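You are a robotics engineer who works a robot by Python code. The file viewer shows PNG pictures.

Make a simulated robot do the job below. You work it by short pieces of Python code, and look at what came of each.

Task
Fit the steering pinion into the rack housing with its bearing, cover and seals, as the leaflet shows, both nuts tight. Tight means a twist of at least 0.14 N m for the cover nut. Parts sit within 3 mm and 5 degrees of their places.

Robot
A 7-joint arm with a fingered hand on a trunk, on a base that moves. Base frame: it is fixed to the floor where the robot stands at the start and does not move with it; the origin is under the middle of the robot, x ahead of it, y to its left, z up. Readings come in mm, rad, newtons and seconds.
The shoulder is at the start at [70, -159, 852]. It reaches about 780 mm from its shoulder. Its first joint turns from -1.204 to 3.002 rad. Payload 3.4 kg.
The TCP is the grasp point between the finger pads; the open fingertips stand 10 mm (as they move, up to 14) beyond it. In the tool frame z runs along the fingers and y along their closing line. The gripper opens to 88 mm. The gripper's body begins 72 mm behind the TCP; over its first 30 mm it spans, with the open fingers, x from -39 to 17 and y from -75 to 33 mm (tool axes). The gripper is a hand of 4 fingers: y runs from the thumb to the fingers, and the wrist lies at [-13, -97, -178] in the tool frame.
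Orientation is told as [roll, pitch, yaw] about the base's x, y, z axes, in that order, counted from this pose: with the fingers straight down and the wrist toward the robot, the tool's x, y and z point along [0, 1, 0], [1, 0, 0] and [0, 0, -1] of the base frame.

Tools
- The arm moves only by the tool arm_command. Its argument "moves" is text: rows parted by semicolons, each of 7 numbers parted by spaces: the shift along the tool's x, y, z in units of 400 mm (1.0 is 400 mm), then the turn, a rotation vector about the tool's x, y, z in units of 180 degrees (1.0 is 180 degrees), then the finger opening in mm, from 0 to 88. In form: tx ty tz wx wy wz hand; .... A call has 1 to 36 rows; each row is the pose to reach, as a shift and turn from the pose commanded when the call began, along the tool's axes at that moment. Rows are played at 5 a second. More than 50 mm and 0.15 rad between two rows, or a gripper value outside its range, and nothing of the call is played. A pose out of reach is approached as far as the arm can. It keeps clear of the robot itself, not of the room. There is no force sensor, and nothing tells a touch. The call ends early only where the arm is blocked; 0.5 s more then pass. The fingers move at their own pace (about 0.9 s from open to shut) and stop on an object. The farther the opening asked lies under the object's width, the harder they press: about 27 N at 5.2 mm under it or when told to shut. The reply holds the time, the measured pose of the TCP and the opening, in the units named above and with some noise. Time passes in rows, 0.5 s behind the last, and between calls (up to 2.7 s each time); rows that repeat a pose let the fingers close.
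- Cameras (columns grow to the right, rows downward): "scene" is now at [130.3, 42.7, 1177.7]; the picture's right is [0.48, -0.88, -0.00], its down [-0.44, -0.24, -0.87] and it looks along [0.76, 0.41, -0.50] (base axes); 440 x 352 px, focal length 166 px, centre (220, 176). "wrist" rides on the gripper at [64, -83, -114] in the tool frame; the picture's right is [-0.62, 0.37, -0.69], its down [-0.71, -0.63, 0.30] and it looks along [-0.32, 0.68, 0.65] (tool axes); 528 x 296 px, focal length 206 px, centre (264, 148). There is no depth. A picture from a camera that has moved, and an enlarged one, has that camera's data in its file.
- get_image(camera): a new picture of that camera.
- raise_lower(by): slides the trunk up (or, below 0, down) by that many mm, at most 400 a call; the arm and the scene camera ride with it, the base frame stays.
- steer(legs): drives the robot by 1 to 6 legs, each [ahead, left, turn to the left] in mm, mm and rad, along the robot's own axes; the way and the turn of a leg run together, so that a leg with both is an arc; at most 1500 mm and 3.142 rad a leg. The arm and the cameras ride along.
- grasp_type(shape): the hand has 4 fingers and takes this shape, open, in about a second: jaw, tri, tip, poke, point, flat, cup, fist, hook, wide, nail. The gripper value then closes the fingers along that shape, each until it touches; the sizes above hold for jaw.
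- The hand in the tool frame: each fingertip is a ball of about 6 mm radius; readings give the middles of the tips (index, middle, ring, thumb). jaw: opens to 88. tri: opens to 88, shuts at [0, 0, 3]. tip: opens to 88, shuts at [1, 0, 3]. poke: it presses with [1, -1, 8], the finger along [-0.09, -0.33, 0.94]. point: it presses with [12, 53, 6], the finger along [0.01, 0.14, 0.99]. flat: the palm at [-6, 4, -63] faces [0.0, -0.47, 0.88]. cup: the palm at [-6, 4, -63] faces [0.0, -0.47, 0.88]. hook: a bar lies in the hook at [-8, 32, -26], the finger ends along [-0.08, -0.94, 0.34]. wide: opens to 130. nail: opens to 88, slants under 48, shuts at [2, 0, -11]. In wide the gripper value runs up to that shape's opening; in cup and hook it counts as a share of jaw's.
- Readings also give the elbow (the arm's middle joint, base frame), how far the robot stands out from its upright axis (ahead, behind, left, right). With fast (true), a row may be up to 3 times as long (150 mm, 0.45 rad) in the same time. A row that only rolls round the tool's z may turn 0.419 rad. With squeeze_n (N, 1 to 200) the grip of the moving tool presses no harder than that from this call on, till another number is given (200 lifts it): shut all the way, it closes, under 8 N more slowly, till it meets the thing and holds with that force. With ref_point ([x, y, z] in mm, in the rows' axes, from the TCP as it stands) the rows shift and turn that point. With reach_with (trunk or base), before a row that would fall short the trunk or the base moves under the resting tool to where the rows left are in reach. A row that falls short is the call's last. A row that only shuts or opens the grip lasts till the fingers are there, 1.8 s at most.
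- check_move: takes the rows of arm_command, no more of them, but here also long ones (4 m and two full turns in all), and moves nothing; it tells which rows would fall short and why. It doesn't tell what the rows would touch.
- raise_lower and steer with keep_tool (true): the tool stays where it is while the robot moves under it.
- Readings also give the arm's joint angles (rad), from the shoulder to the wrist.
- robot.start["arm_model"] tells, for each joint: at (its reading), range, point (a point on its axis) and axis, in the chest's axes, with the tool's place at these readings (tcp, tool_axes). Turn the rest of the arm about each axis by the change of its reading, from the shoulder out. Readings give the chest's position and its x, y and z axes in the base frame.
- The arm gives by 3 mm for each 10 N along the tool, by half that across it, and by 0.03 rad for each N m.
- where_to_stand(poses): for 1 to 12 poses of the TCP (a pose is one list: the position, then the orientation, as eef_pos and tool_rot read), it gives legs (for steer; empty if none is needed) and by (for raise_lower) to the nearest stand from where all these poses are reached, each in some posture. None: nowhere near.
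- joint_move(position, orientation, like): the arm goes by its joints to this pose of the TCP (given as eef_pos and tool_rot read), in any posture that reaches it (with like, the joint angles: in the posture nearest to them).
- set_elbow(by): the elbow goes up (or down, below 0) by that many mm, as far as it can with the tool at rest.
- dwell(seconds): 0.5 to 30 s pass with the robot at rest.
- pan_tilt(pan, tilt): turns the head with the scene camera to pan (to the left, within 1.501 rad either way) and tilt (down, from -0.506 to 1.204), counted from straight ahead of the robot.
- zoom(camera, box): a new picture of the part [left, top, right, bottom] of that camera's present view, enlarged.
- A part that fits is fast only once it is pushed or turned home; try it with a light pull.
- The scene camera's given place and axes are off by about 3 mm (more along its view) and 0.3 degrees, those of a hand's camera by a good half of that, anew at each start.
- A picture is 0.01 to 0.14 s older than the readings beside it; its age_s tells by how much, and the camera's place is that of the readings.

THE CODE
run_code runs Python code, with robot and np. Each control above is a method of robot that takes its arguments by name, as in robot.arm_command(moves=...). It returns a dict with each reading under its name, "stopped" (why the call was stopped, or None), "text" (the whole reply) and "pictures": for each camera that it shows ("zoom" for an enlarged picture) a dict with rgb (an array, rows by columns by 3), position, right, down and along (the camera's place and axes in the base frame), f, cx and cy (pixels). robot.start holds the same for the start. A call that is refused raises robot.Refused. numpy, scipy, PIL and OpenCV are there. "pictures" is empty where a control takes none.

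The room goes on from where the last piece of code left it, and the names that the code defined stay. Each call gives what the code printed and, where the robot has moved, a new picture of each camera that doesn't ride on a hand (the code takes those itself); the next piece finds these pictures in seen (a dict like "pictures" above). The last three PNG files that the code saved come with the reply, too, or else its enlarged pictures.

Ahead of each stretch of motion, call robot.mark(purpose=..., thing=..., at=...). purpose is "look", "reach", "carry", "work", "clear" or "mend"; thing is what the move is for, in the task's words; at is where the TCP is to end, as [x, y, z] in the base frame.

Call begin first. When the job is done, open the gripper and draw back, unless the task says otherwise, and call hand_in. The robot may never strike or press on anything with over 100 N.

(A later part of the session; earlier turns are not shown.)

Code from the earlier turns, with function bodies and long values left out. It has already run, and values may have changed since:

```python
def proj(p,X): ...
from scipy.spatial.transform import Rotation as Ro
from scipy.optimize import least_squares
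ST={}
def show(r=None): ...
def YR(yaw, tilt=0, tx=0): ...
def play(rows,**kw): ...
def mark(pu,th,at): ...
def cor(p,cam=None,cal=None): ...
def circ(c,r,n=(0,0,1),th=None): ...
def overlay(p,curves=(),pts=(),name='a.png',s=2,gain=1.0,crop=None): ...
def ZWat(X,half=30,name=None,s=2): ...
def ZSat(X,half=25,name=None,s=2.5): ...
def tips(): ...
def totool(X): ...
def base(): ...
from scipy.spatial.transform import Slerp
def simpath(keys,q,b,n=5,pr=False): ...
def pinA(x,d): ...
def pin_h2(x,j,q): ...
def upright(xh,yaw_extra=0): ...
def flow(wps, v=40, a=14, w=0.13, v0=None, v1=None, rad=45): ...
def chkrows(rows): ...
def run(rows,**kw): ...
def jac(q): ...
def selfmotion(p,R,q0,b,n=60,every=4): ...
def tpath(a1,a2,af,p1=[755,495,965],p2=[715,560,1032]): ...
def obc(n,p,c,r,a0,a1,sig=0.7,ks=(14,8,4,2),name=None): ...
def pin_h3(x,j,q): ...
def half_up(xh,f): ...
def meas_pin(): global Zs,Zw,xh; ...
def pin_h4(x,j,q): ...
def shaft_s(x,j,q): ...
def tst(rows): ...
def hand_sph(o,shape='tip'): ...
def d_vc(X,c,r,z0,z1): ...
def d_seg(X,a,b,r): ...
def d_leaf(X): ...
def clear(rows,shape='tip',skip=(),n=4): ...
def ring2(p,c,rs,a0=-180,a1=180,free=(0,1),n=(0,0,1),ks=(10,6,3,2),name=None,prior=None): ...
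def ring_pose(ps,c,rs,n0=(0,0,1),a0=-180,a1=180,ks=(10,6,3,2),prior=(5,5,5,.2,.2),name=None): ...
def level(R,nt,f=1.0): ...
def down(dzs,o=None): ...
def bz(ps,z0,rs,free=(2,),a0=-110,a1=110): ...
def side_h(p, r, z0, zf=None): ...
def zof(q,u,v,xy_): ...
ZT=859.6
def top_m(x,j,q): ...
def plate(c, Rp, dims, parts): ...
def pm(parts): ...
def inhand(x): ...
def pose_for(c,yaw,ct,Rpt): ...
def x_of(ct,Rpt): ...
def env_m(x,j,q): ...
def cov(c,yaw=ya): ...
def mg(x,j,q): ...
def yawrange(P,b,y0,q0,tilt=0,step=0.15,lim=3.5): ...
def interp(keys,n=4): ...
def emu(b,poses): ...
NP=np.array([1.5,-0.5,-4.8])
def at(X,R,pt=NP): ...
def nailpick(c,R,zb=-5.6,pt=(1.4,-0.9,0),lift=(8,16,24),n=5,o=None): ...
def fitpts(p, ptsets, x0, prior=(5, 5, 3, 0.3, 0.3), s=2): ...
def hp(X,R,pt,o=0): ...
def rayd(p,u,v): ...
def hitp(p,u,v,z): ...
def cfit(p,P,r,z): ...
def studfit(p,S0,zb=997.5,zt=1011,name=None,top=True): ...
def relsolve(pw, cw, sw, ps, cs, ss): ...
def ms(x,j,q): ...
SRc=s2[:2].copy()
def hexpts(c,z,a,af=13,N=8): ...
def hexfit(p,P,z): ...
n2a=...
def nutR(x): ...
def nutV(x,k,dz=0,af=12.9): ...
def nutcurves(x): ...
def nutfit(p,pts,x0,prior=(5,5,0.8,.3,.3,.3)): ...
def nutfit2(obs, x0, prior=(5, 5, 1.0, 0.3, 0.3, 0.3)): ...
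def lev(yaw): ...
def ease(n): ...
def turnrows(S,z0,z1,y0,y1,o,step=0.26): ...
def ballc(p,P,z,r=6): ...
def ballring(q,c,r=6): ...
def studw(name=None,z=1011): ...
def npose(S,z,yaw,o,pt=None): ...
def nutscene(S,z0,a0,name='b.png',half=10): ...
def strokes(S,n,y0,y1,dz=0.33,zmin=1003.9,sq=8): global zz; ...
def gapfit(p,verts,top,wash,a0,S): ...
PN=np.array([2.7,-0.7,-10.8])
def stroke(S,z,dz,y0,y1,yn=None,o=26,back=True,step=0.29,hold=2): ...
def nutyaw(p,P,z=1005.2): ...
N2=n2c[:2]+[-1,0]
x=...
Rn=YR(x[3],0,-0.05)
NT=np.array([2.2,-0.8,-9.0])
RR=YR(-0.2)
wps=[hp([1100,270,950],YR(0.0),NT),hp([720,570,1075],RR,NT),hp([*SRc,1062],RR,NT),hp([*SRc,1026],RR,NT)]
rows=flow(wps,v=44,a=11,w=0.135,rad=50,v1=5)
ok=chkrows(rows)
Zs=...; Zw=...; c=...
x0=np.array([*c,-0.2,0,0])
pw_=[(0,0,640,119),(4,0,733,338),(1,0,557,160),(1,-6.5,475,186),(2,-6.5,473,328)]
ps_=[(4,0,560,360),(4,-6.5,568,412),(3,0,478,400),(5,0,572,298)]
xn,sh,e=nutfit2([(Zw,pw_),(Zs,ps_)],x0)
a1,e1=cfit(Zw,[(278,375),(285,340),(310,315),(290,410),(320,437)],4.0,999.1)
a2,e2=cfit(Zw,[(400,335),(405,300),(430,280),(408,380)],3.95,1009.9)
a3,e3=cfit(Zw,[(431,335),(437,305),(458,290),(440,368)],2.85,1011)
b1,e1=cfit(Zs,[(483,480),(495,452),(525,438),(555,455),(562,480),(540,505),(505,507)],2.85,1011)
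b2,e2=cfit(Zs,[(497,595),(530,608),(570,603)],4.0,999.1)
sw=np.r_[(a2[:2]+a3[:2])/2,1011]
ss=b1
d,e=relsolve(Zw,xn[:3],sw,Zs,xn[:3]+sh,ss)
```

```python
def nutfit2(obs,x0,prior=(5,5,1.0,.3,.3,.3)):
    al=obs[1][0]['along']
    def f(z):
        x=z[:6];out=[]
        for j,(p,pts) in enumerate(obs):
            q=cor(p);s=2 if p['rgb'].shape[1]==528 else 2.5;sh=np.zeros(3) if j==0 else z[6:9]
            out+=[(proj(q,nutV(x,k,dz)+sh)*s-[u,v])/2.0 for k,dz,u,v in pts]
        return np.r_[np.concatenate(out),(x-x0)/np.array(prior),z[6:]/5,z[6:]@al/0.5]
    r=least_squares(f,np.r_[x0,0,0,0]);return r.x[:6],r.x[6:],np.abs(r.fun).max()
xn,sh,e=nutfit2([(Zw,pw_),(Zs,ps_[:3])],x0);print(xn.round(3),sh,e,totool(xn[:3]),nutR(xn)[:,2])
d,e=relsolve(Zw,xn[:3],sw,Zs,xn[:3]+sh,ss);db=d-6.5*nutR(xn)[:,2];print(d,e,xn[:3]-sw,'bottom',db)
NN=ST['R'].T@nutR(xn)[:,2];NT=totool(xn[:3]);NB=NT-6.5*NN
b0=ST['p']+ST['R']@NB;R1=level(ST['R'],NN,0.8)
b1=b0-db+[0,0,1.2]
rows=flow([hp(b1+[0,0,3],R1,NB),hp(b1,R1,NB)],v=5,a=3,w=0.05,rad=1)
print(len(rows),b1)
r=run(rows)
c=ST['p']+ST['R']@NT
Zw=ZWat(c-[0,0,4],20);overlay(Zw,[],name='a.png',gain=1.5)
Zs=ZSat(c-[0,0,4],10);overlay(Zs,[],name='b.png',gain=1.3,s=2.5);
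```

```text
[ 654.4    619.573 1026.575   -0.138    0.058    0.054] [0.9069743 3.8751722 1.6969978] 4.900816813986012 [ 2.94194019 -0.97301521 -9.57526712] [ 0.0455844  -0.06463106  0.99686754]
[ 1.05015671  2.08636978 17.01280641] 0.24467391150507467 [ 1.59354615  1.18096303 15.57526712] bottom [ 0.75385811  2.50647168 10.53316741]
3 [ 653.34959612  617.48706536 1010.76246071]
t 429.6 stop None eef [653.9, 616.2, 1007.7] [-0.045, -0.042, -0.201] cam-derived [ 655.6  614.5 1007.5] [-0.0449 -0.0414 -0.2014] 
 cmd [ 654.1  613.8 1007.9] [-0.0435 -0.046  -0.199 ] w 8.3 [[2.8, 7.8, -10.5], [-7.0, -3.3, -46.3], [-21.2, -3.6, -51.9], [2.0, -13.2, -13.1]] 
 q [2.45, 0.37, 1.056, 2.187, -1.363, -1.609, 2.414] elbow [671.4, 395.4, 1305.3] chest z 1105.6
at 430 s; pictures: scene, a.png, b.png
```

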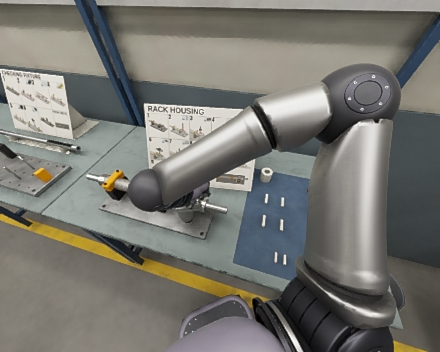

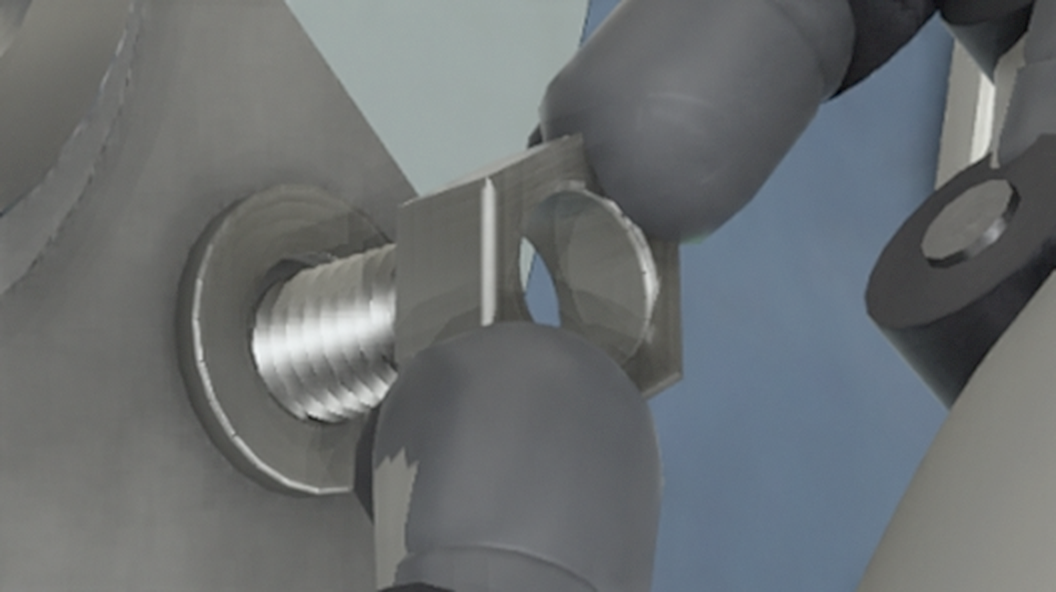

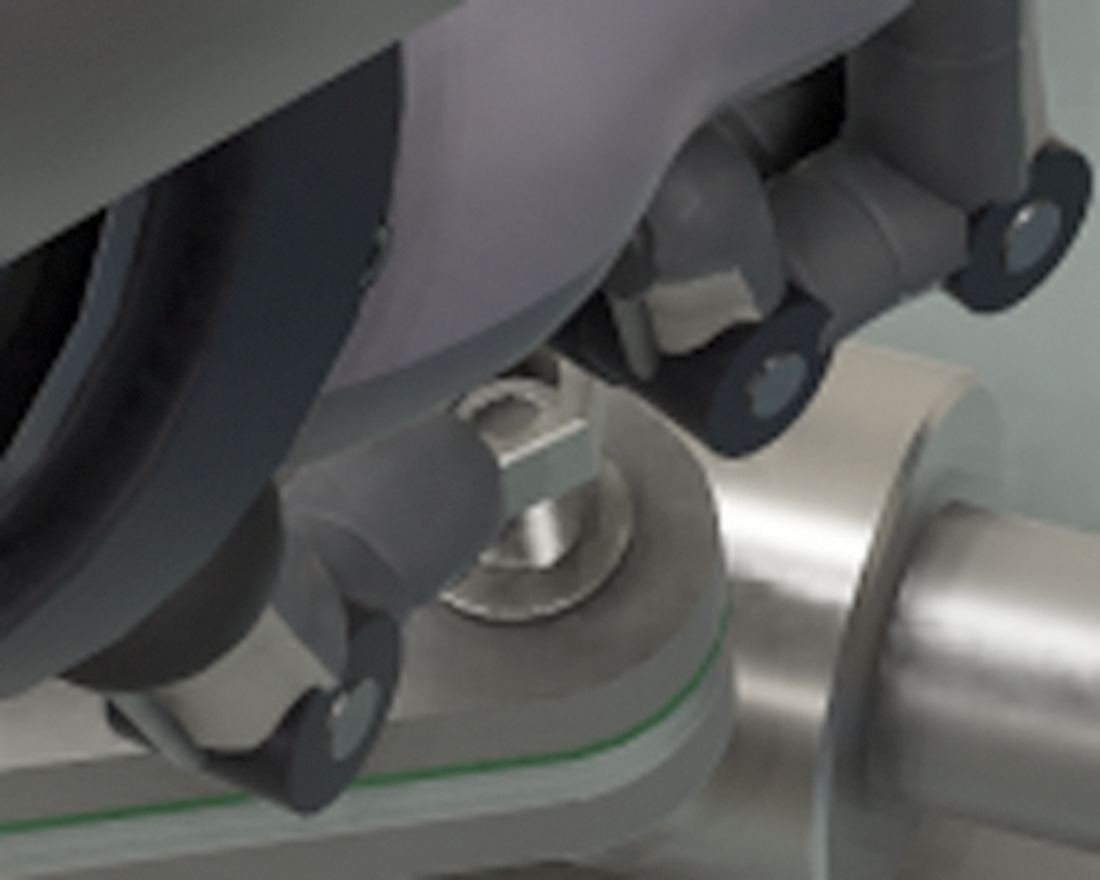

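```python
x0=np.array([*c,-0.15,0,0])
pw_=[(0,0,581,134),(4,0,682,375),(1,0,488,178),(1,-6.5,399,206),(2,-6.5,396,363)]
ps_=[(4,0,585,422),(4,-6.5,597,475),(3,0,501,463),(3,-6.5,506,517)]
xn,sh,e=nutfit2([(Zw,pw_),(Zs,ps_)],x0);print(xn.round(3),sh,e,totool(xn[:3]),nutR(xn)[:,2])
a1,e1=cfit(Zw,[(252,340),(258,305),(283,280),(265,385),(300,417)],4.0,999.1);print(a1,e1)
b1,e1=cfit(Zs,[(470,420),(482,402),(508,394),(535,403)],2.85,1011);b2,e2=cfit(Zs,[(485,555),(515,568),(555,564)],4.0,999.1);print(b1,e1,b2,e2)
sw=np.r_[a1[:2]+[0.15,-0.35],1011];ss=(b1+[654.08,621.4,1011])/2
d,e=relsolve(Zw,xn[:3],sw,Zs,xn[:3]+sh,ss);db=d-6.5*nutR(xn)[:,2];print(d,e,xn[:3]-sw,'bottom',db)
overlay(Zw,nutcurves(xn)+[circ(sw,2.85)[::2]],tips(),name='a.png',gain=1.3);overlay(Zs,nutcurves(xn+np.r_[sh,0,0,0])+[circ(ss,2.85)[::2]],name='b.png',s=2.5);
```

```text
[ 653.413  617.449 1017.331   -0.163   -0.007    0.017] [0.73457191 3.21874462 1.32688159] 3.918675156822758 [ 2.98466816 -0.97533297 -9.64655989] [0.01775176 0.00386185 0.99983497]
[652.83818351 618.78408676 999.1       ] 0.21
[ 654.57289076  621.4033264  1011.        ] 0.12 [654.66443888 621.00429527 999.1       ] 0.09
[ 0.09233155 -0.50135846  6.9661087 ] 0.08682365444992257 [ 0.42438398 -0.98515262  6.33083265] bottom [-0.02305487 -0.52646051  0.46718142]
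at 430 s; pictures: a.png, b.png
```

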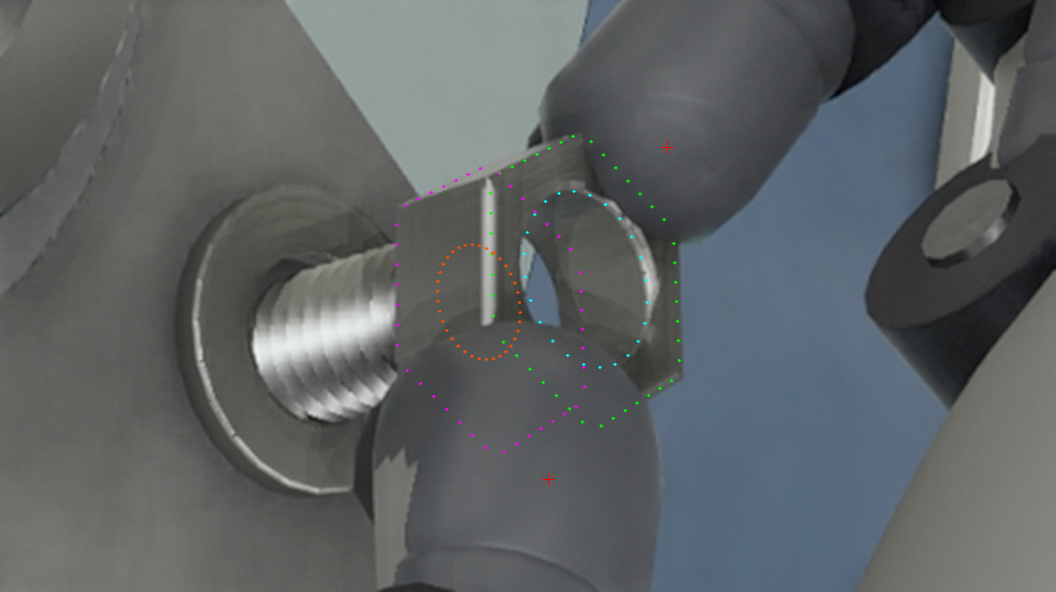

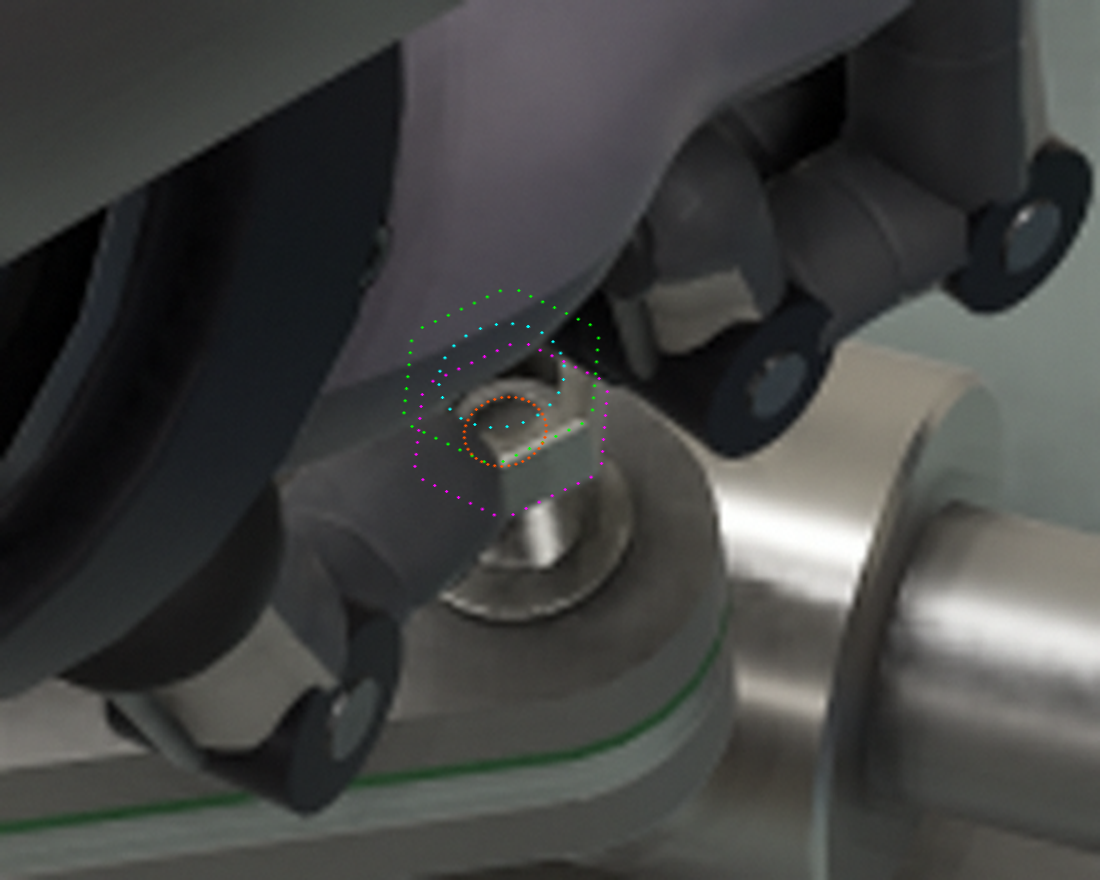

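```python
NT=totool(xn[:3])
p0=ST['p']+[0,0.6,0];R_=ST['R']
rows=[(p0-[0,0,d],R_,0) for d in (0.3,1.2,2.5,4,5.5,7,8)]
r=run(rows)
c=ST['p']+ST['R']@NT
Zw=ZWat(c-[0,0,3],20);overlay(Zw,[],name='a.png',gain=1.5)
Zs=ZSat(c-[0,0,1],10);overlay(Zs,[],name='b.png',gain=1.3,s=2.5);
```

```text
t 431.2 stop None eef [655.5, 616.0, 1000.9] [-0.04, -0.043, -0.202] cam-derived [ 656.5  615.9 1000.7] [-0.0419 -0.0416 -0.1997] 
 cmd [654.1 614.4 999.9] [-0.0435 -0.046  -0.199 ] w 8.3 [[3.1, 8.4, -9.9], [-7.0, -3.3, -46.3], [-21.2, -3.6, -51.9], [2.0, -13.2, -13.1]] 
 q [2.438, 0.361, 1.042, 2.192, -1.377, -1.592, 2.431] elbow [671.6, 398.3, 1302.0] chest z 1105.6
at 431 s; pictures: scene, a.png, b.png
```

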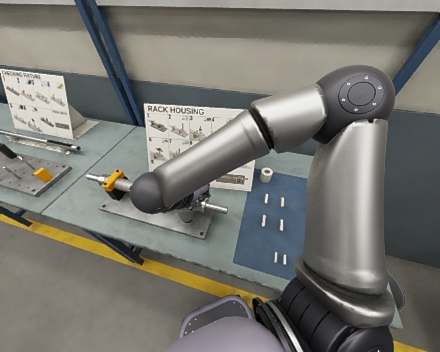

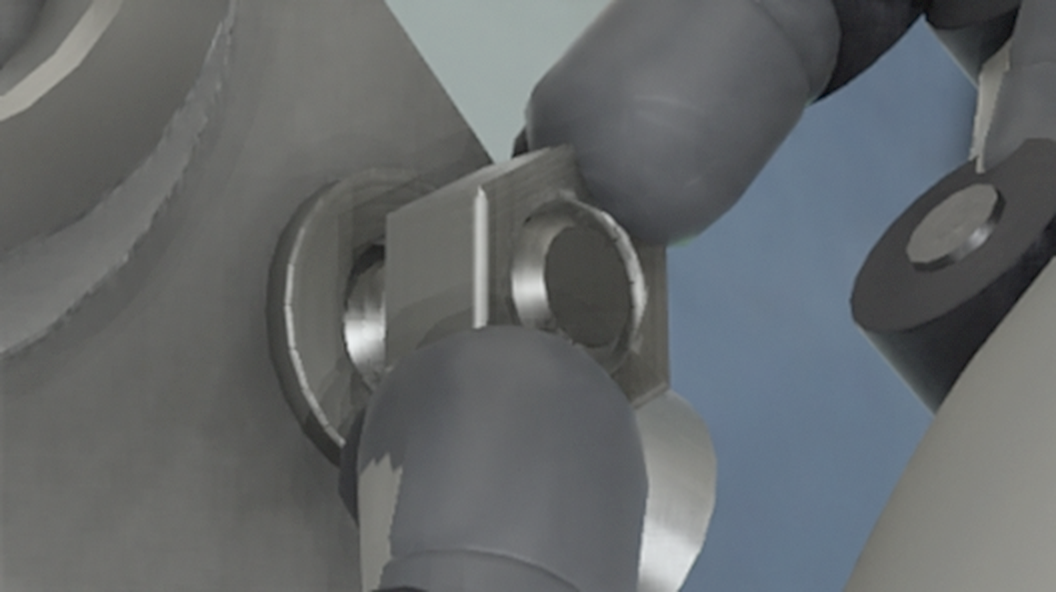

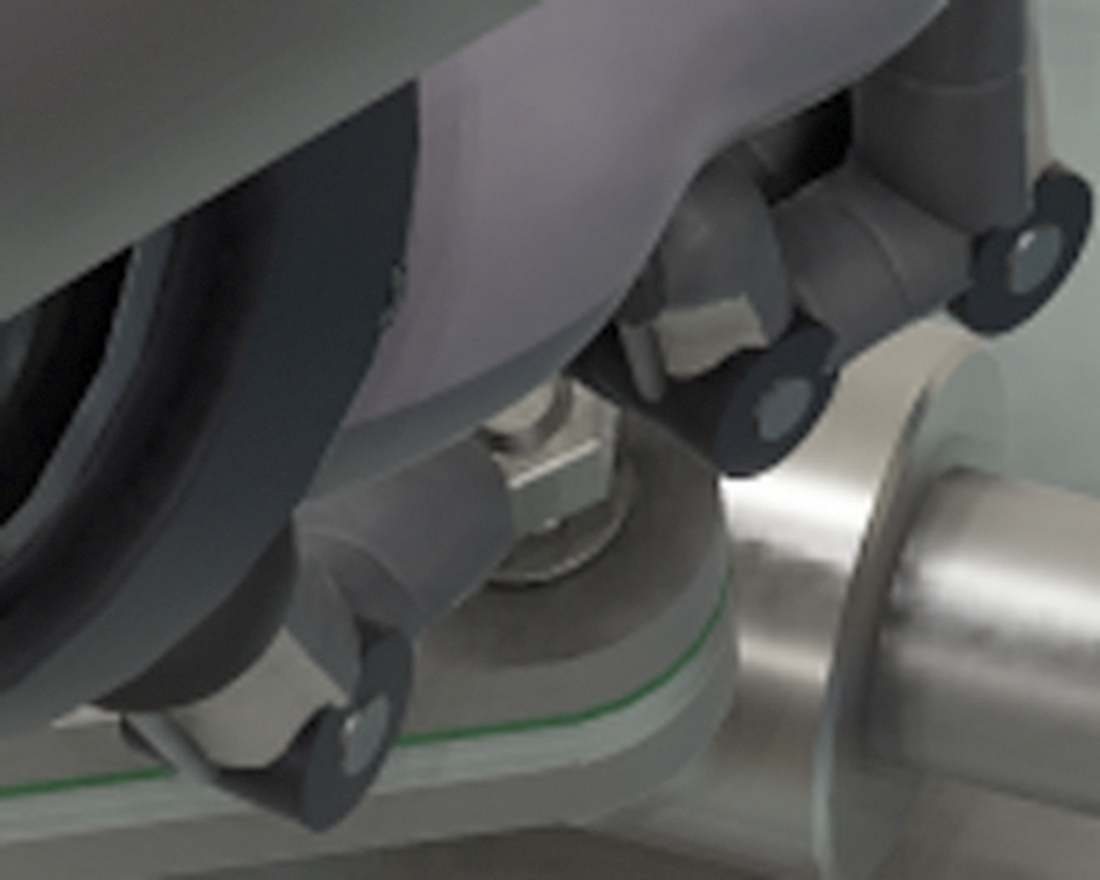

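```python
SRc=(ST['p']+ST['R']@NT)[:2];print(SRc)
m0=ST['p']+ST['R']@PN;print(m0)
zz=1007.0
e=npose(SRc,1009,-0.52,0);sl=Slerp([0,1],Ro.from_matrix([ST['R'],e[1]]))
rows=[hp(m0+(np.array([*SRc,1009])-m0)*f,sl(f).as_matrix(),PN,0) for f in (0.3,0.7,1,1)]
rows+=[npose(SRc,1009,-0.52,26)]+turnrows(SRc,1009,zz,-0.52,0.65,26,0.3)+[npose(SRc,zz,0.65,26)]
ok=chkrows(rows+stroke(SRc,zz,0,0.65,-0.55))
if ok:
    mark('work','cover nut',rows[-1][0])
    r=run(rows)
    def studw(name=None,z=1011,S=None):
        S=SRc if S is None else S
        Zw=ZWat([*S,1006],20);overlay(Zw,[circ([*S,z],2.8)[::3]],tips(),name=name,gain=1.5);return Zw
    Zw=studw('a.png')
```

```text
[653.41256749 618.04893414]
[ 653.58332114  617.77554933 1010.5070011 ]
25 every row is in reach
t 434.4 stop None eef [655.4, 618.4, 996.9] [0.0, 0.001, 0.656] cam-derived [655.1 617.2 996.7] [0.0005 0.0029 0.6549] 
 cmd [655.6 616.3 996.2] [0.   0.   0.65] w 25.0 [[1.9, 19.7, -10.6], [-7.4, -3.0, -40.3], [-20.7, -6.1, -46.7], [2.1, -20.5, -11.3]] 
 q [2.456, 0.756, 1.012, 2.449, -1.763, -1.213, 1.714] elbow [707.7, 302.4, 1268.0] chest z 1105.8
at 434 s; pictures: scene, a.png
```

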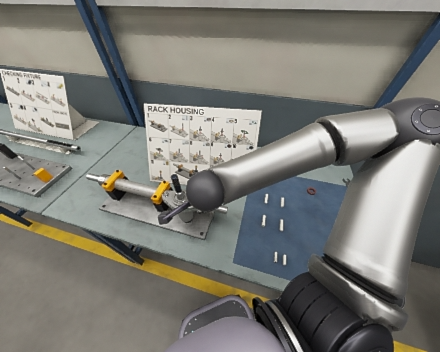

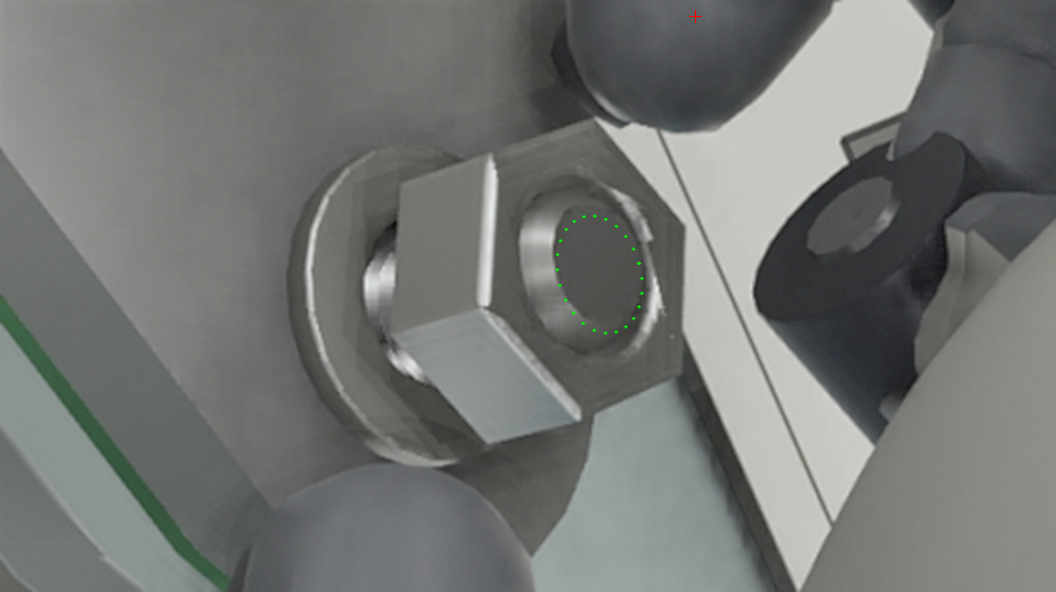

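```python
def runstrokes(S,n,y0,y1,dz=0.21,zmin=1005.2):
    global zz
    for i in range(0,n,2):
        rows=[]
        for j in range(min(2,n-i)):
            d=min(dz,max(0,zz-zmin));rows+=stroke(S,zz,d,y0,y1,hold=1);zz-=d
        r=play(rows,squeeze_n=8)
        if ST['bad']: break
    show(r);return r
r=runstrokes(SRc,2,0.65,-0.53);Zw=studw('a.png')
r=runstrokes(SRc,6,0.65,-0.53);Zw=studw('b.png')
```

```text
t 443.8 stop None eef [657.1, 617.7, 996.3] [0.0, -0.004, 0.652] cam-derived [656.5 617.  996.8] [-0.0009 -0.0018  0.6512] 
 cmd [655.6 616.3 995.8] [0.   0.   0.65] w 25.8 [[1.4, 18.7, -10.5], [-6.8, -3.6, -39.8], [-21.0, -6.2, -46.0], [1.2, -18.9, -12.7]] 
 q [2.442, 0.766, 1.026, 2.449, -1.77, -1.23, 1.71] elbow [711.1, 298.3, 1262.4] chest z 1105.1
t 471.2 stop None eef [656.3, 618.3, 993.4] [0.002, -0.003, 0.652] cam-derived [655.3 617.4 994.9] [-0.0014 -0.0031  0.6539] 
 cmd [655.6 616.3 994.5] [0.   0.   0.65] w 27.3 [[2.5, 19.4, -10.6], [-7.1, -3.9, -39.9], [-20.6, -6.2, -47.7], [0.8, -20.0, -11.2]] 
 q [2.436, 0.763, 1.023, 2.452, -1.78, -1.225, 1.719] elbow [711.3, 298.8, 1263.2] chest z 1106.7
at 471 s; pictures: scene, a.png, b.png
```

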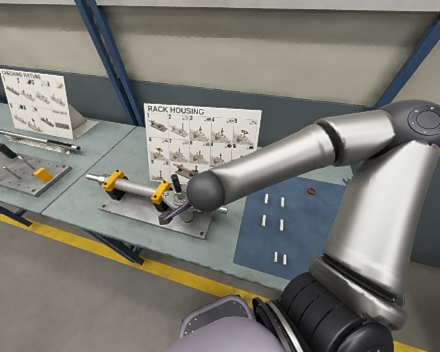

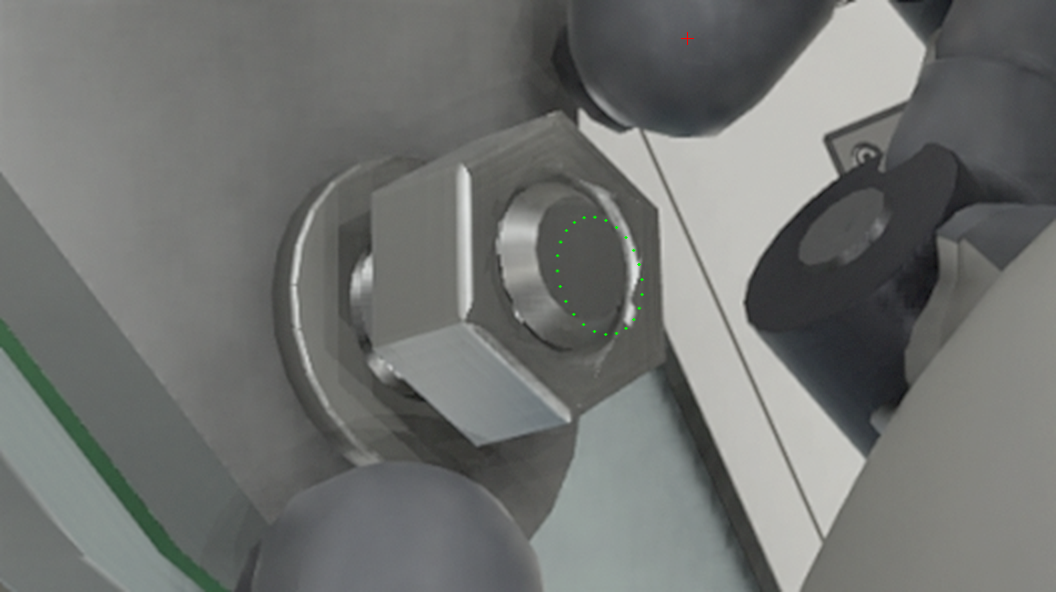

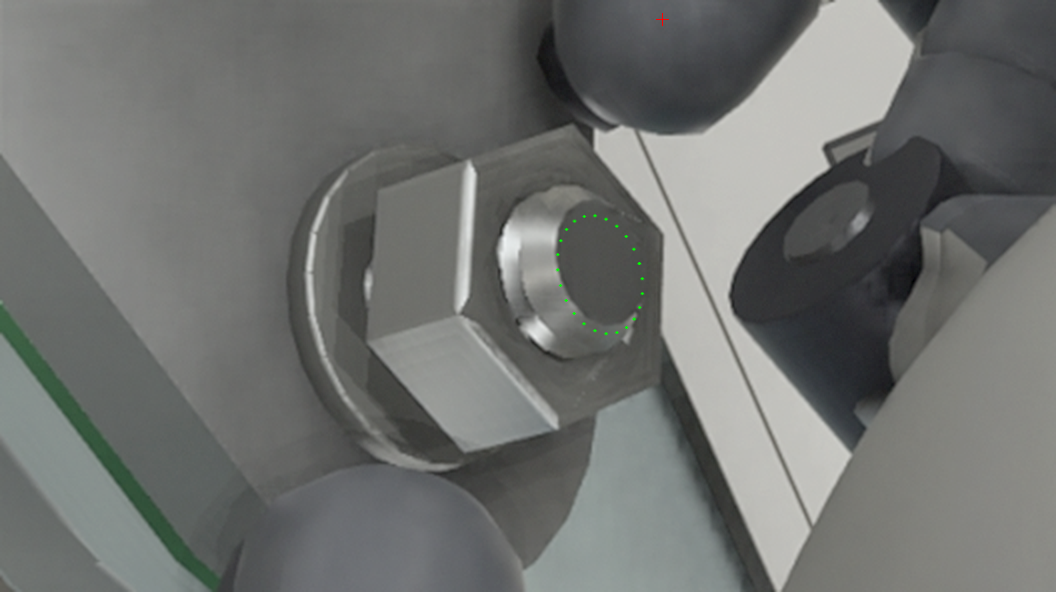

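```python
r=runstrokes(SRc,6,0.65,-0.53);Zw=studw('a.png')
r=runstrokes(SRc,6,0.65,-0.55);Zw=studw('b.png')
```

```text
t 500.8 stop None eef [655.6, 617.6, 994.5] [0.002, -0.006, 0.647] cam-derived [654.1 615.8 993.1] [ 0.0037 -0.0038  0.6461] 
 cmd [655.6 616.3 994.4] [0.   0.   0.65] w 26.6 [[0.6, 19.3, -10.6], [-7.3, -3.0, -39.7], [-20.9, -6.3, -46.4], [0.7, -20.1, -11.9]] 
 q [2.431, 0.766, 1.03, 2.457, -1.784, -1.234, 1.728] elbow [711.0, 299.0, 1262.5] chest z 1106.0
t 529.7 stop None eef [655.4, 619.5, 994.2] [-0.003, 0.002, 0.656] cam-derived [655.3 619.3 994.5] [-0.001   0.0032  0.656 ] 
 cmd [655.6 616.3 994.4] [0.   0.   0.65] w 25.9 [[0.6, 18.5, -10.3], [-7.2, -3.3, -40.0], [-20.7, -5.7, -46.5], [1.1, -20.0, -11.3]] 
 q [2.442, 0.754, 1.016, 2.447, -1.773, -1.216, 1.716] elbow [709.9, 299.1, 1267.7] chest z 1107.2
at 530 s; pictures: scene, a.png, b.png
```

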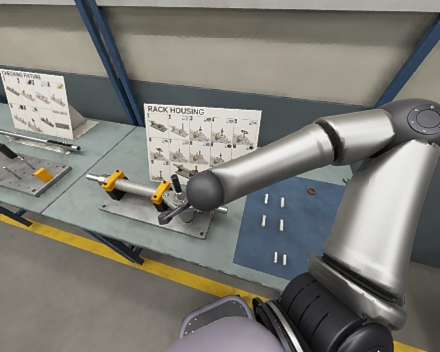

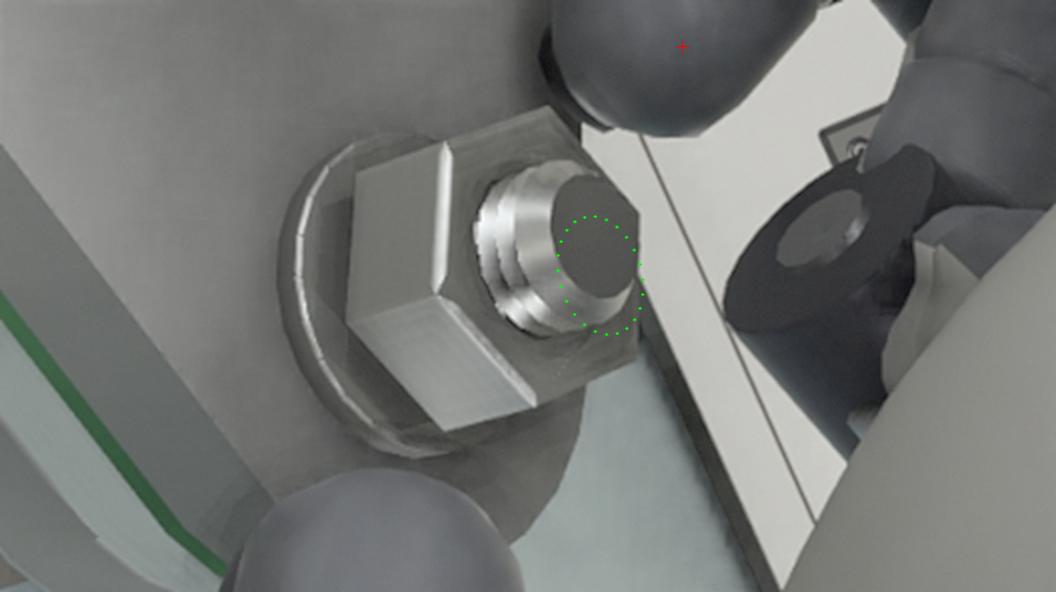

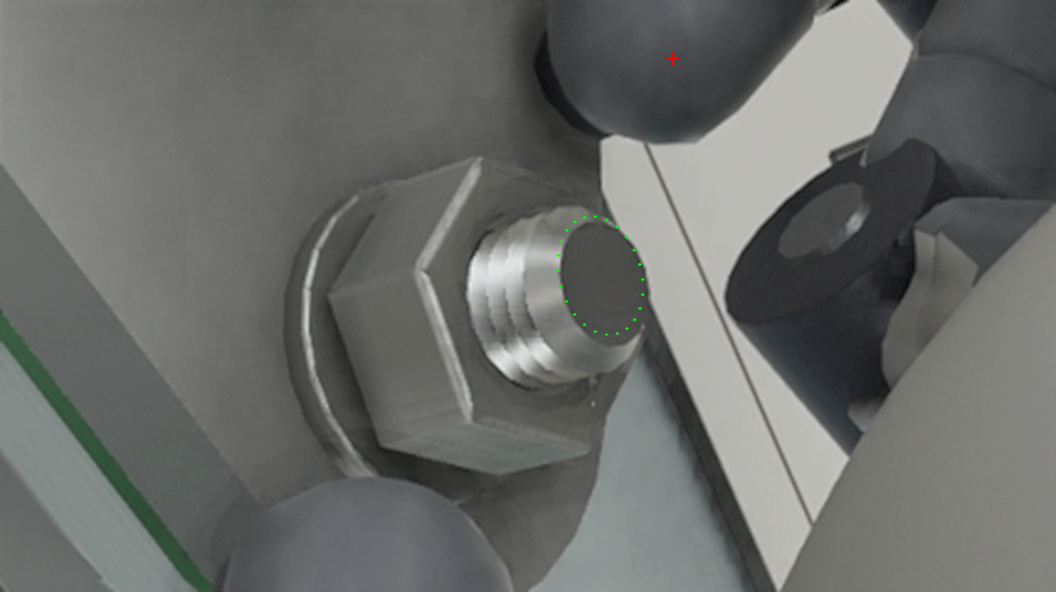

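```python
zz=1004.8
rows=[npose(SRc,zz,0.75,26)]+stroke(SRc,zz,0,0.75,-0.55,0.7)
print(chkrows(rows))
r=play(rows,squeeze_n=8);Zw0=studw('a.png')
r=play(stroke(SRc,zz,0,0.7,-0.55));Zw1=studw('b.png')
r=run(stroke(SRc,zz,0,0.7,-0.55));Zw=studw('c.png')
```

```text
16 every row is in reach
True
t 545.0 stop None eef [658.4, 615.9, 994.5] [-0.001, -0.008, 0.698] cam-derived [657.7 616.1 995.3] [-0.001  -0.0084  0.6995] 
 cmd [655.7 616.4 994. ] [0.  0.  0.7] w 28.5 [[1.0, 20.5, -10.8], [-6.0, -3.2, -39.3], [-20.5, -5.8, -46.0], [0.7, -20.8, -12.2]] 
 q [2.433, 0.789, 1.021, 2.463, -1.798, -1.206, 1.67] elbow [712.1, 293.6, 1259.4] chest z 1105.8
at 545 s; pictures: scene, a.png, b.png, c.png
```

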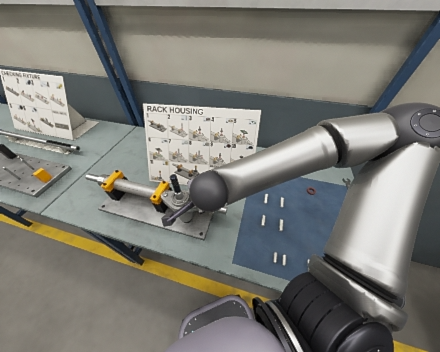

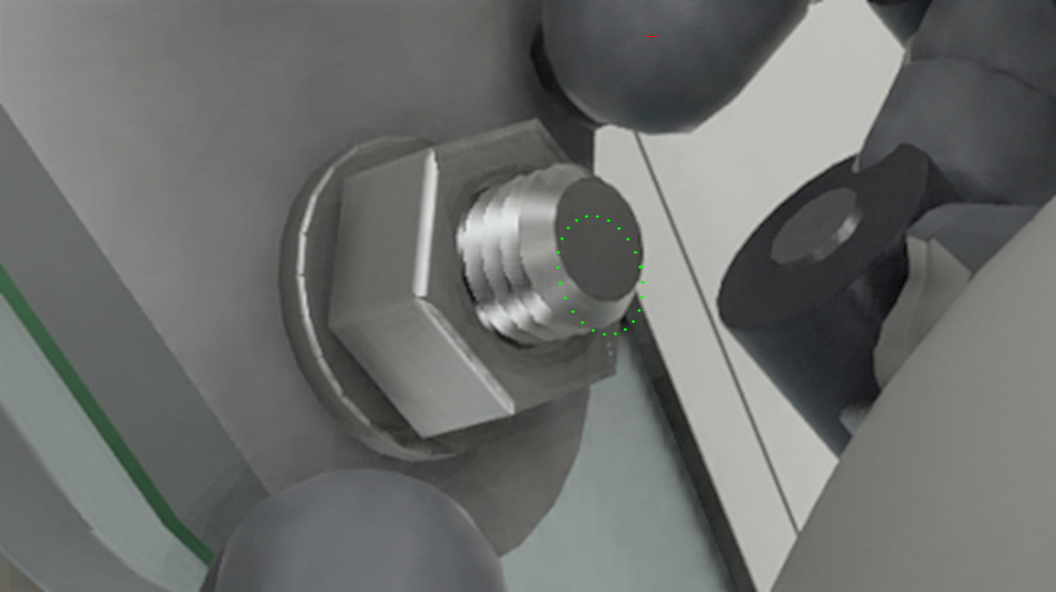

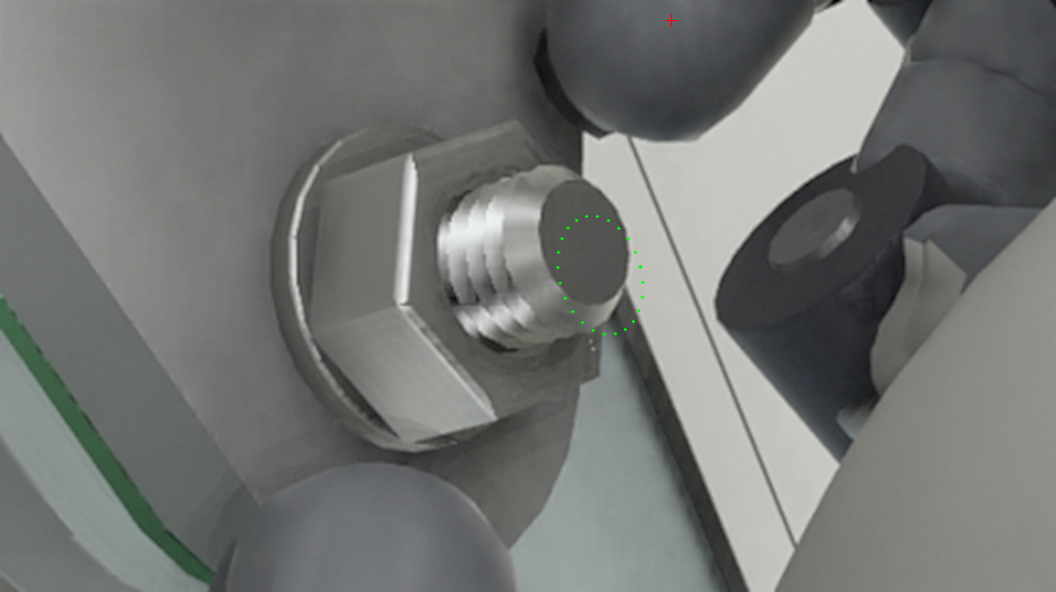

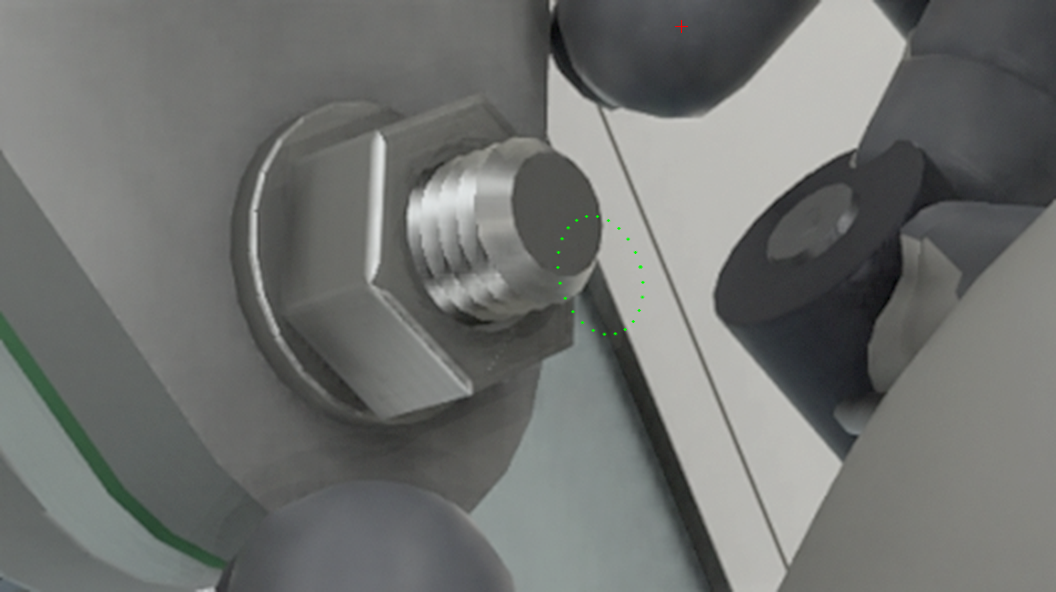

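```python
zz=1005.0;SRc=SRc+[-0.5,0.2]
r=play([npose(SRc,zz+0.8,0.68,26),npose(SRc,zz,0.68,26)]+stroke(SRc,zz,0,0.68,-0.55));Zw1=studw('b.png')
r=run(stroke(SRc,zz,0,0.68,-0.55));Zw=studw('c.png')
```

```text
t 559.7 stop None eef [657.3, 615.5, 993.2] [0.001, -0.008, 0.681] cam-derived [658.1 614.2 993.6] [-0.     -0.0037  0.6823] 
 cmd [655.2 616.6 994.2] [0.   0.   0.68] w 27.4 [[1.0, 21.7, -9.6], [-8.0, -3.3, -40.4], [-20.6, -6.0, -46.8], [0.7, -20.8, -12.2]] 
 q [2.449, 0.773, 1.004, 2.461, -1.792, -1.201, 1.693] elbow [706.0, 293.9, 1264.0] chest z 1106.8
at 560 s; pictures: scene, b.png, c.png
```

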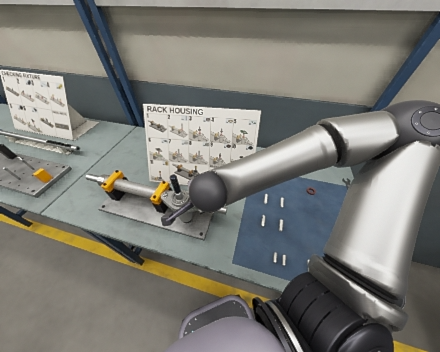

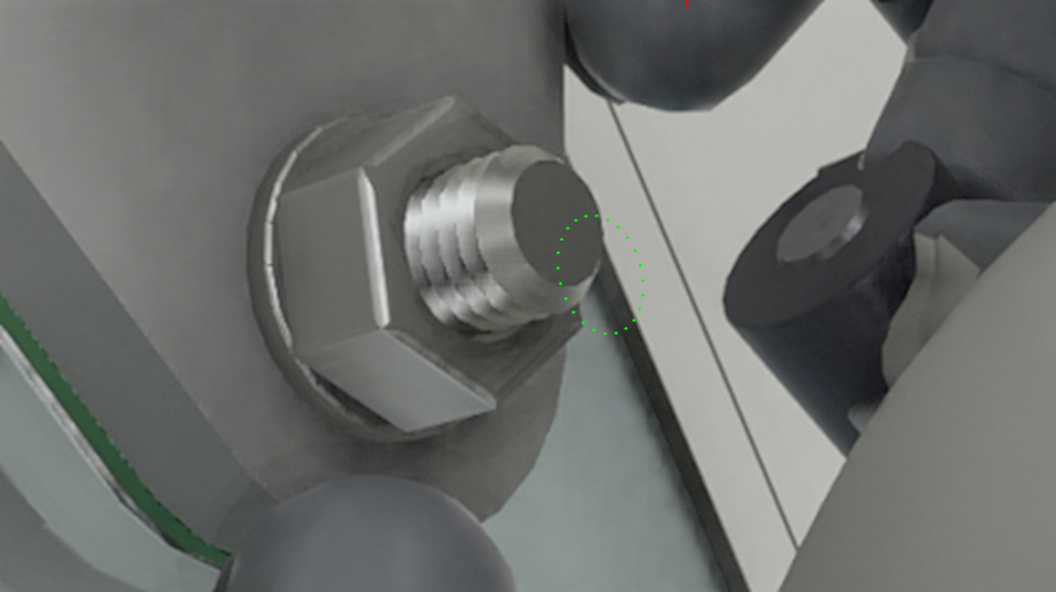

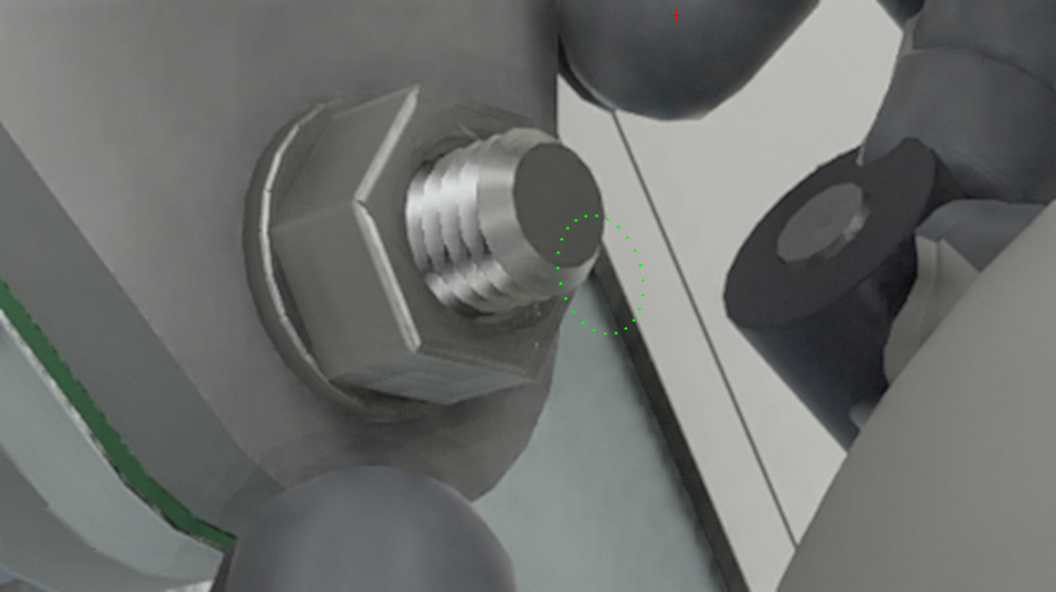

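```python
YRn=nutyaw(Zw,[(417,88),(358,203),(417,348),(530,378)]);print(YRn)
p0=ST['p'].copy()
SPm=np.array([962.,116.]);Rs=YR(1.63)
wps=[(p0+[0,0,30],YR(0.65),26),(p0+[45,-25,75],YR(0.8),26),hp([830,420,1070],YR(1.3),NP,26),hp([950,140,975],Rs,NP,26),hp([*SPm,ZT+50],Rs,NP,26)]
rows=flow(wps,v=42,a=11,w=0.14,rad=40)
ok=chkrows(rows+[hp([*SPm,ZT-1],Rs,NP,26)]);print(clear(rows,'nail'))
print(simpath([(p,R) for p,R,o in [(ST['p'],ST['R'],0)]+wps],np.array(ST['r']['joint angles']),base(),pr=True))
```

```text
0.18305131069610478
21 would fall short: row 18, 19, 20, 21 (row 18: the arm is stretched; short by 11.0 mm and 0.0 rad; no clear posture reaches the last pose from here; it does with the base 0.0 mm ahead and -100.0 to the left; it does with the tool turned by [0.035, -0.524, 0.0] rad about the base axes; with reach_with the robot looks for a place from which the rows are in reach)
[(7.3, 'flange', 'itip', 0), (7.7, 'studs', 'itip', 0), (19.1, 'shaft', 'iprox', 0), (36.7, 'table', 'itip', 19)]
     [ 2.34  0.82  1.22  2.42 -1.71 -1.36  1.63] [ 721.  291. 1246.]
     [ 2.32  1.07  1.34  2.33 -1.61 -1.38  1.17] [ 722.  233. 1210.]
     [ 2.21  1.68  1.43  1.97 -1.26 -1.43 -0.24] [ 661.  118. 1103.]
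     [ 1.93  1.46  1.35  0.47 -1.05 -1.87 -1.81] [ 701.  160. 1122.]
     [ 1.56  1.35  1.25  0.2  -0.69 -1.76 -2.06] [ 719.  184. 1097.]
(np.float64(10.2), np.float64(0.06), np.float64(0.62), array([ 1.56,  1.35,  1.25,  0.2 , -0.69, -1.76, -2.06]), array([ 719.,  184., 1097.]))
at 563 s; pictures: scene
```

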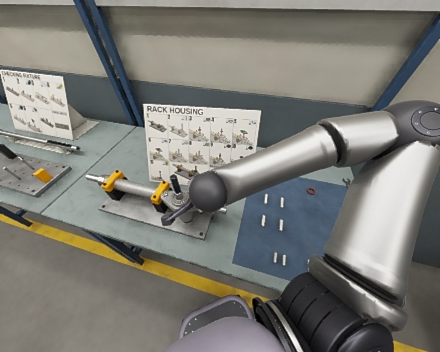

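```python
rows=flow(wps[:2]+[hp([830,400,1060],YR(1.0),NP,26)],v=42,a=11,w=0.14,rad=40)
if chkrows(rows):
    mark('clear','cover nut',rows[-1][0])
    r=run(rows)
    Zs=ZSat([962,116,862],22,'a.png');Zr=ZSat([885,111,862],7,'b.png');Zo=ZSat([1040,121,862],7,'c.png')
```

```text
11 every row is in reach
t 568.1 stop None eef [831.7, 400.7, 1054.3] [0.004, -0.002, 0.999] cam-derived [ 831.6  401.5 1055.7] [ 0.0043 -0.0009  1.    ] 
 cmd [ 831.5  399.6 1055.2] [0. 0. 1.] w 25.9 [[2.0, 18.5, -9.5], [-8.0, -3.3, -40.4], [-20.6, -6.0, -46.8], [0.7, -20.8, -12.2]] 
 q [2.606, 1.801, 1.122, 2.093, -1.497, -1.52, 0.065] elbow [650.9, 115.5, 1069.1] chest z 1107.5
at 568 s; pictures: scene, a.png, b.png, c.png
```

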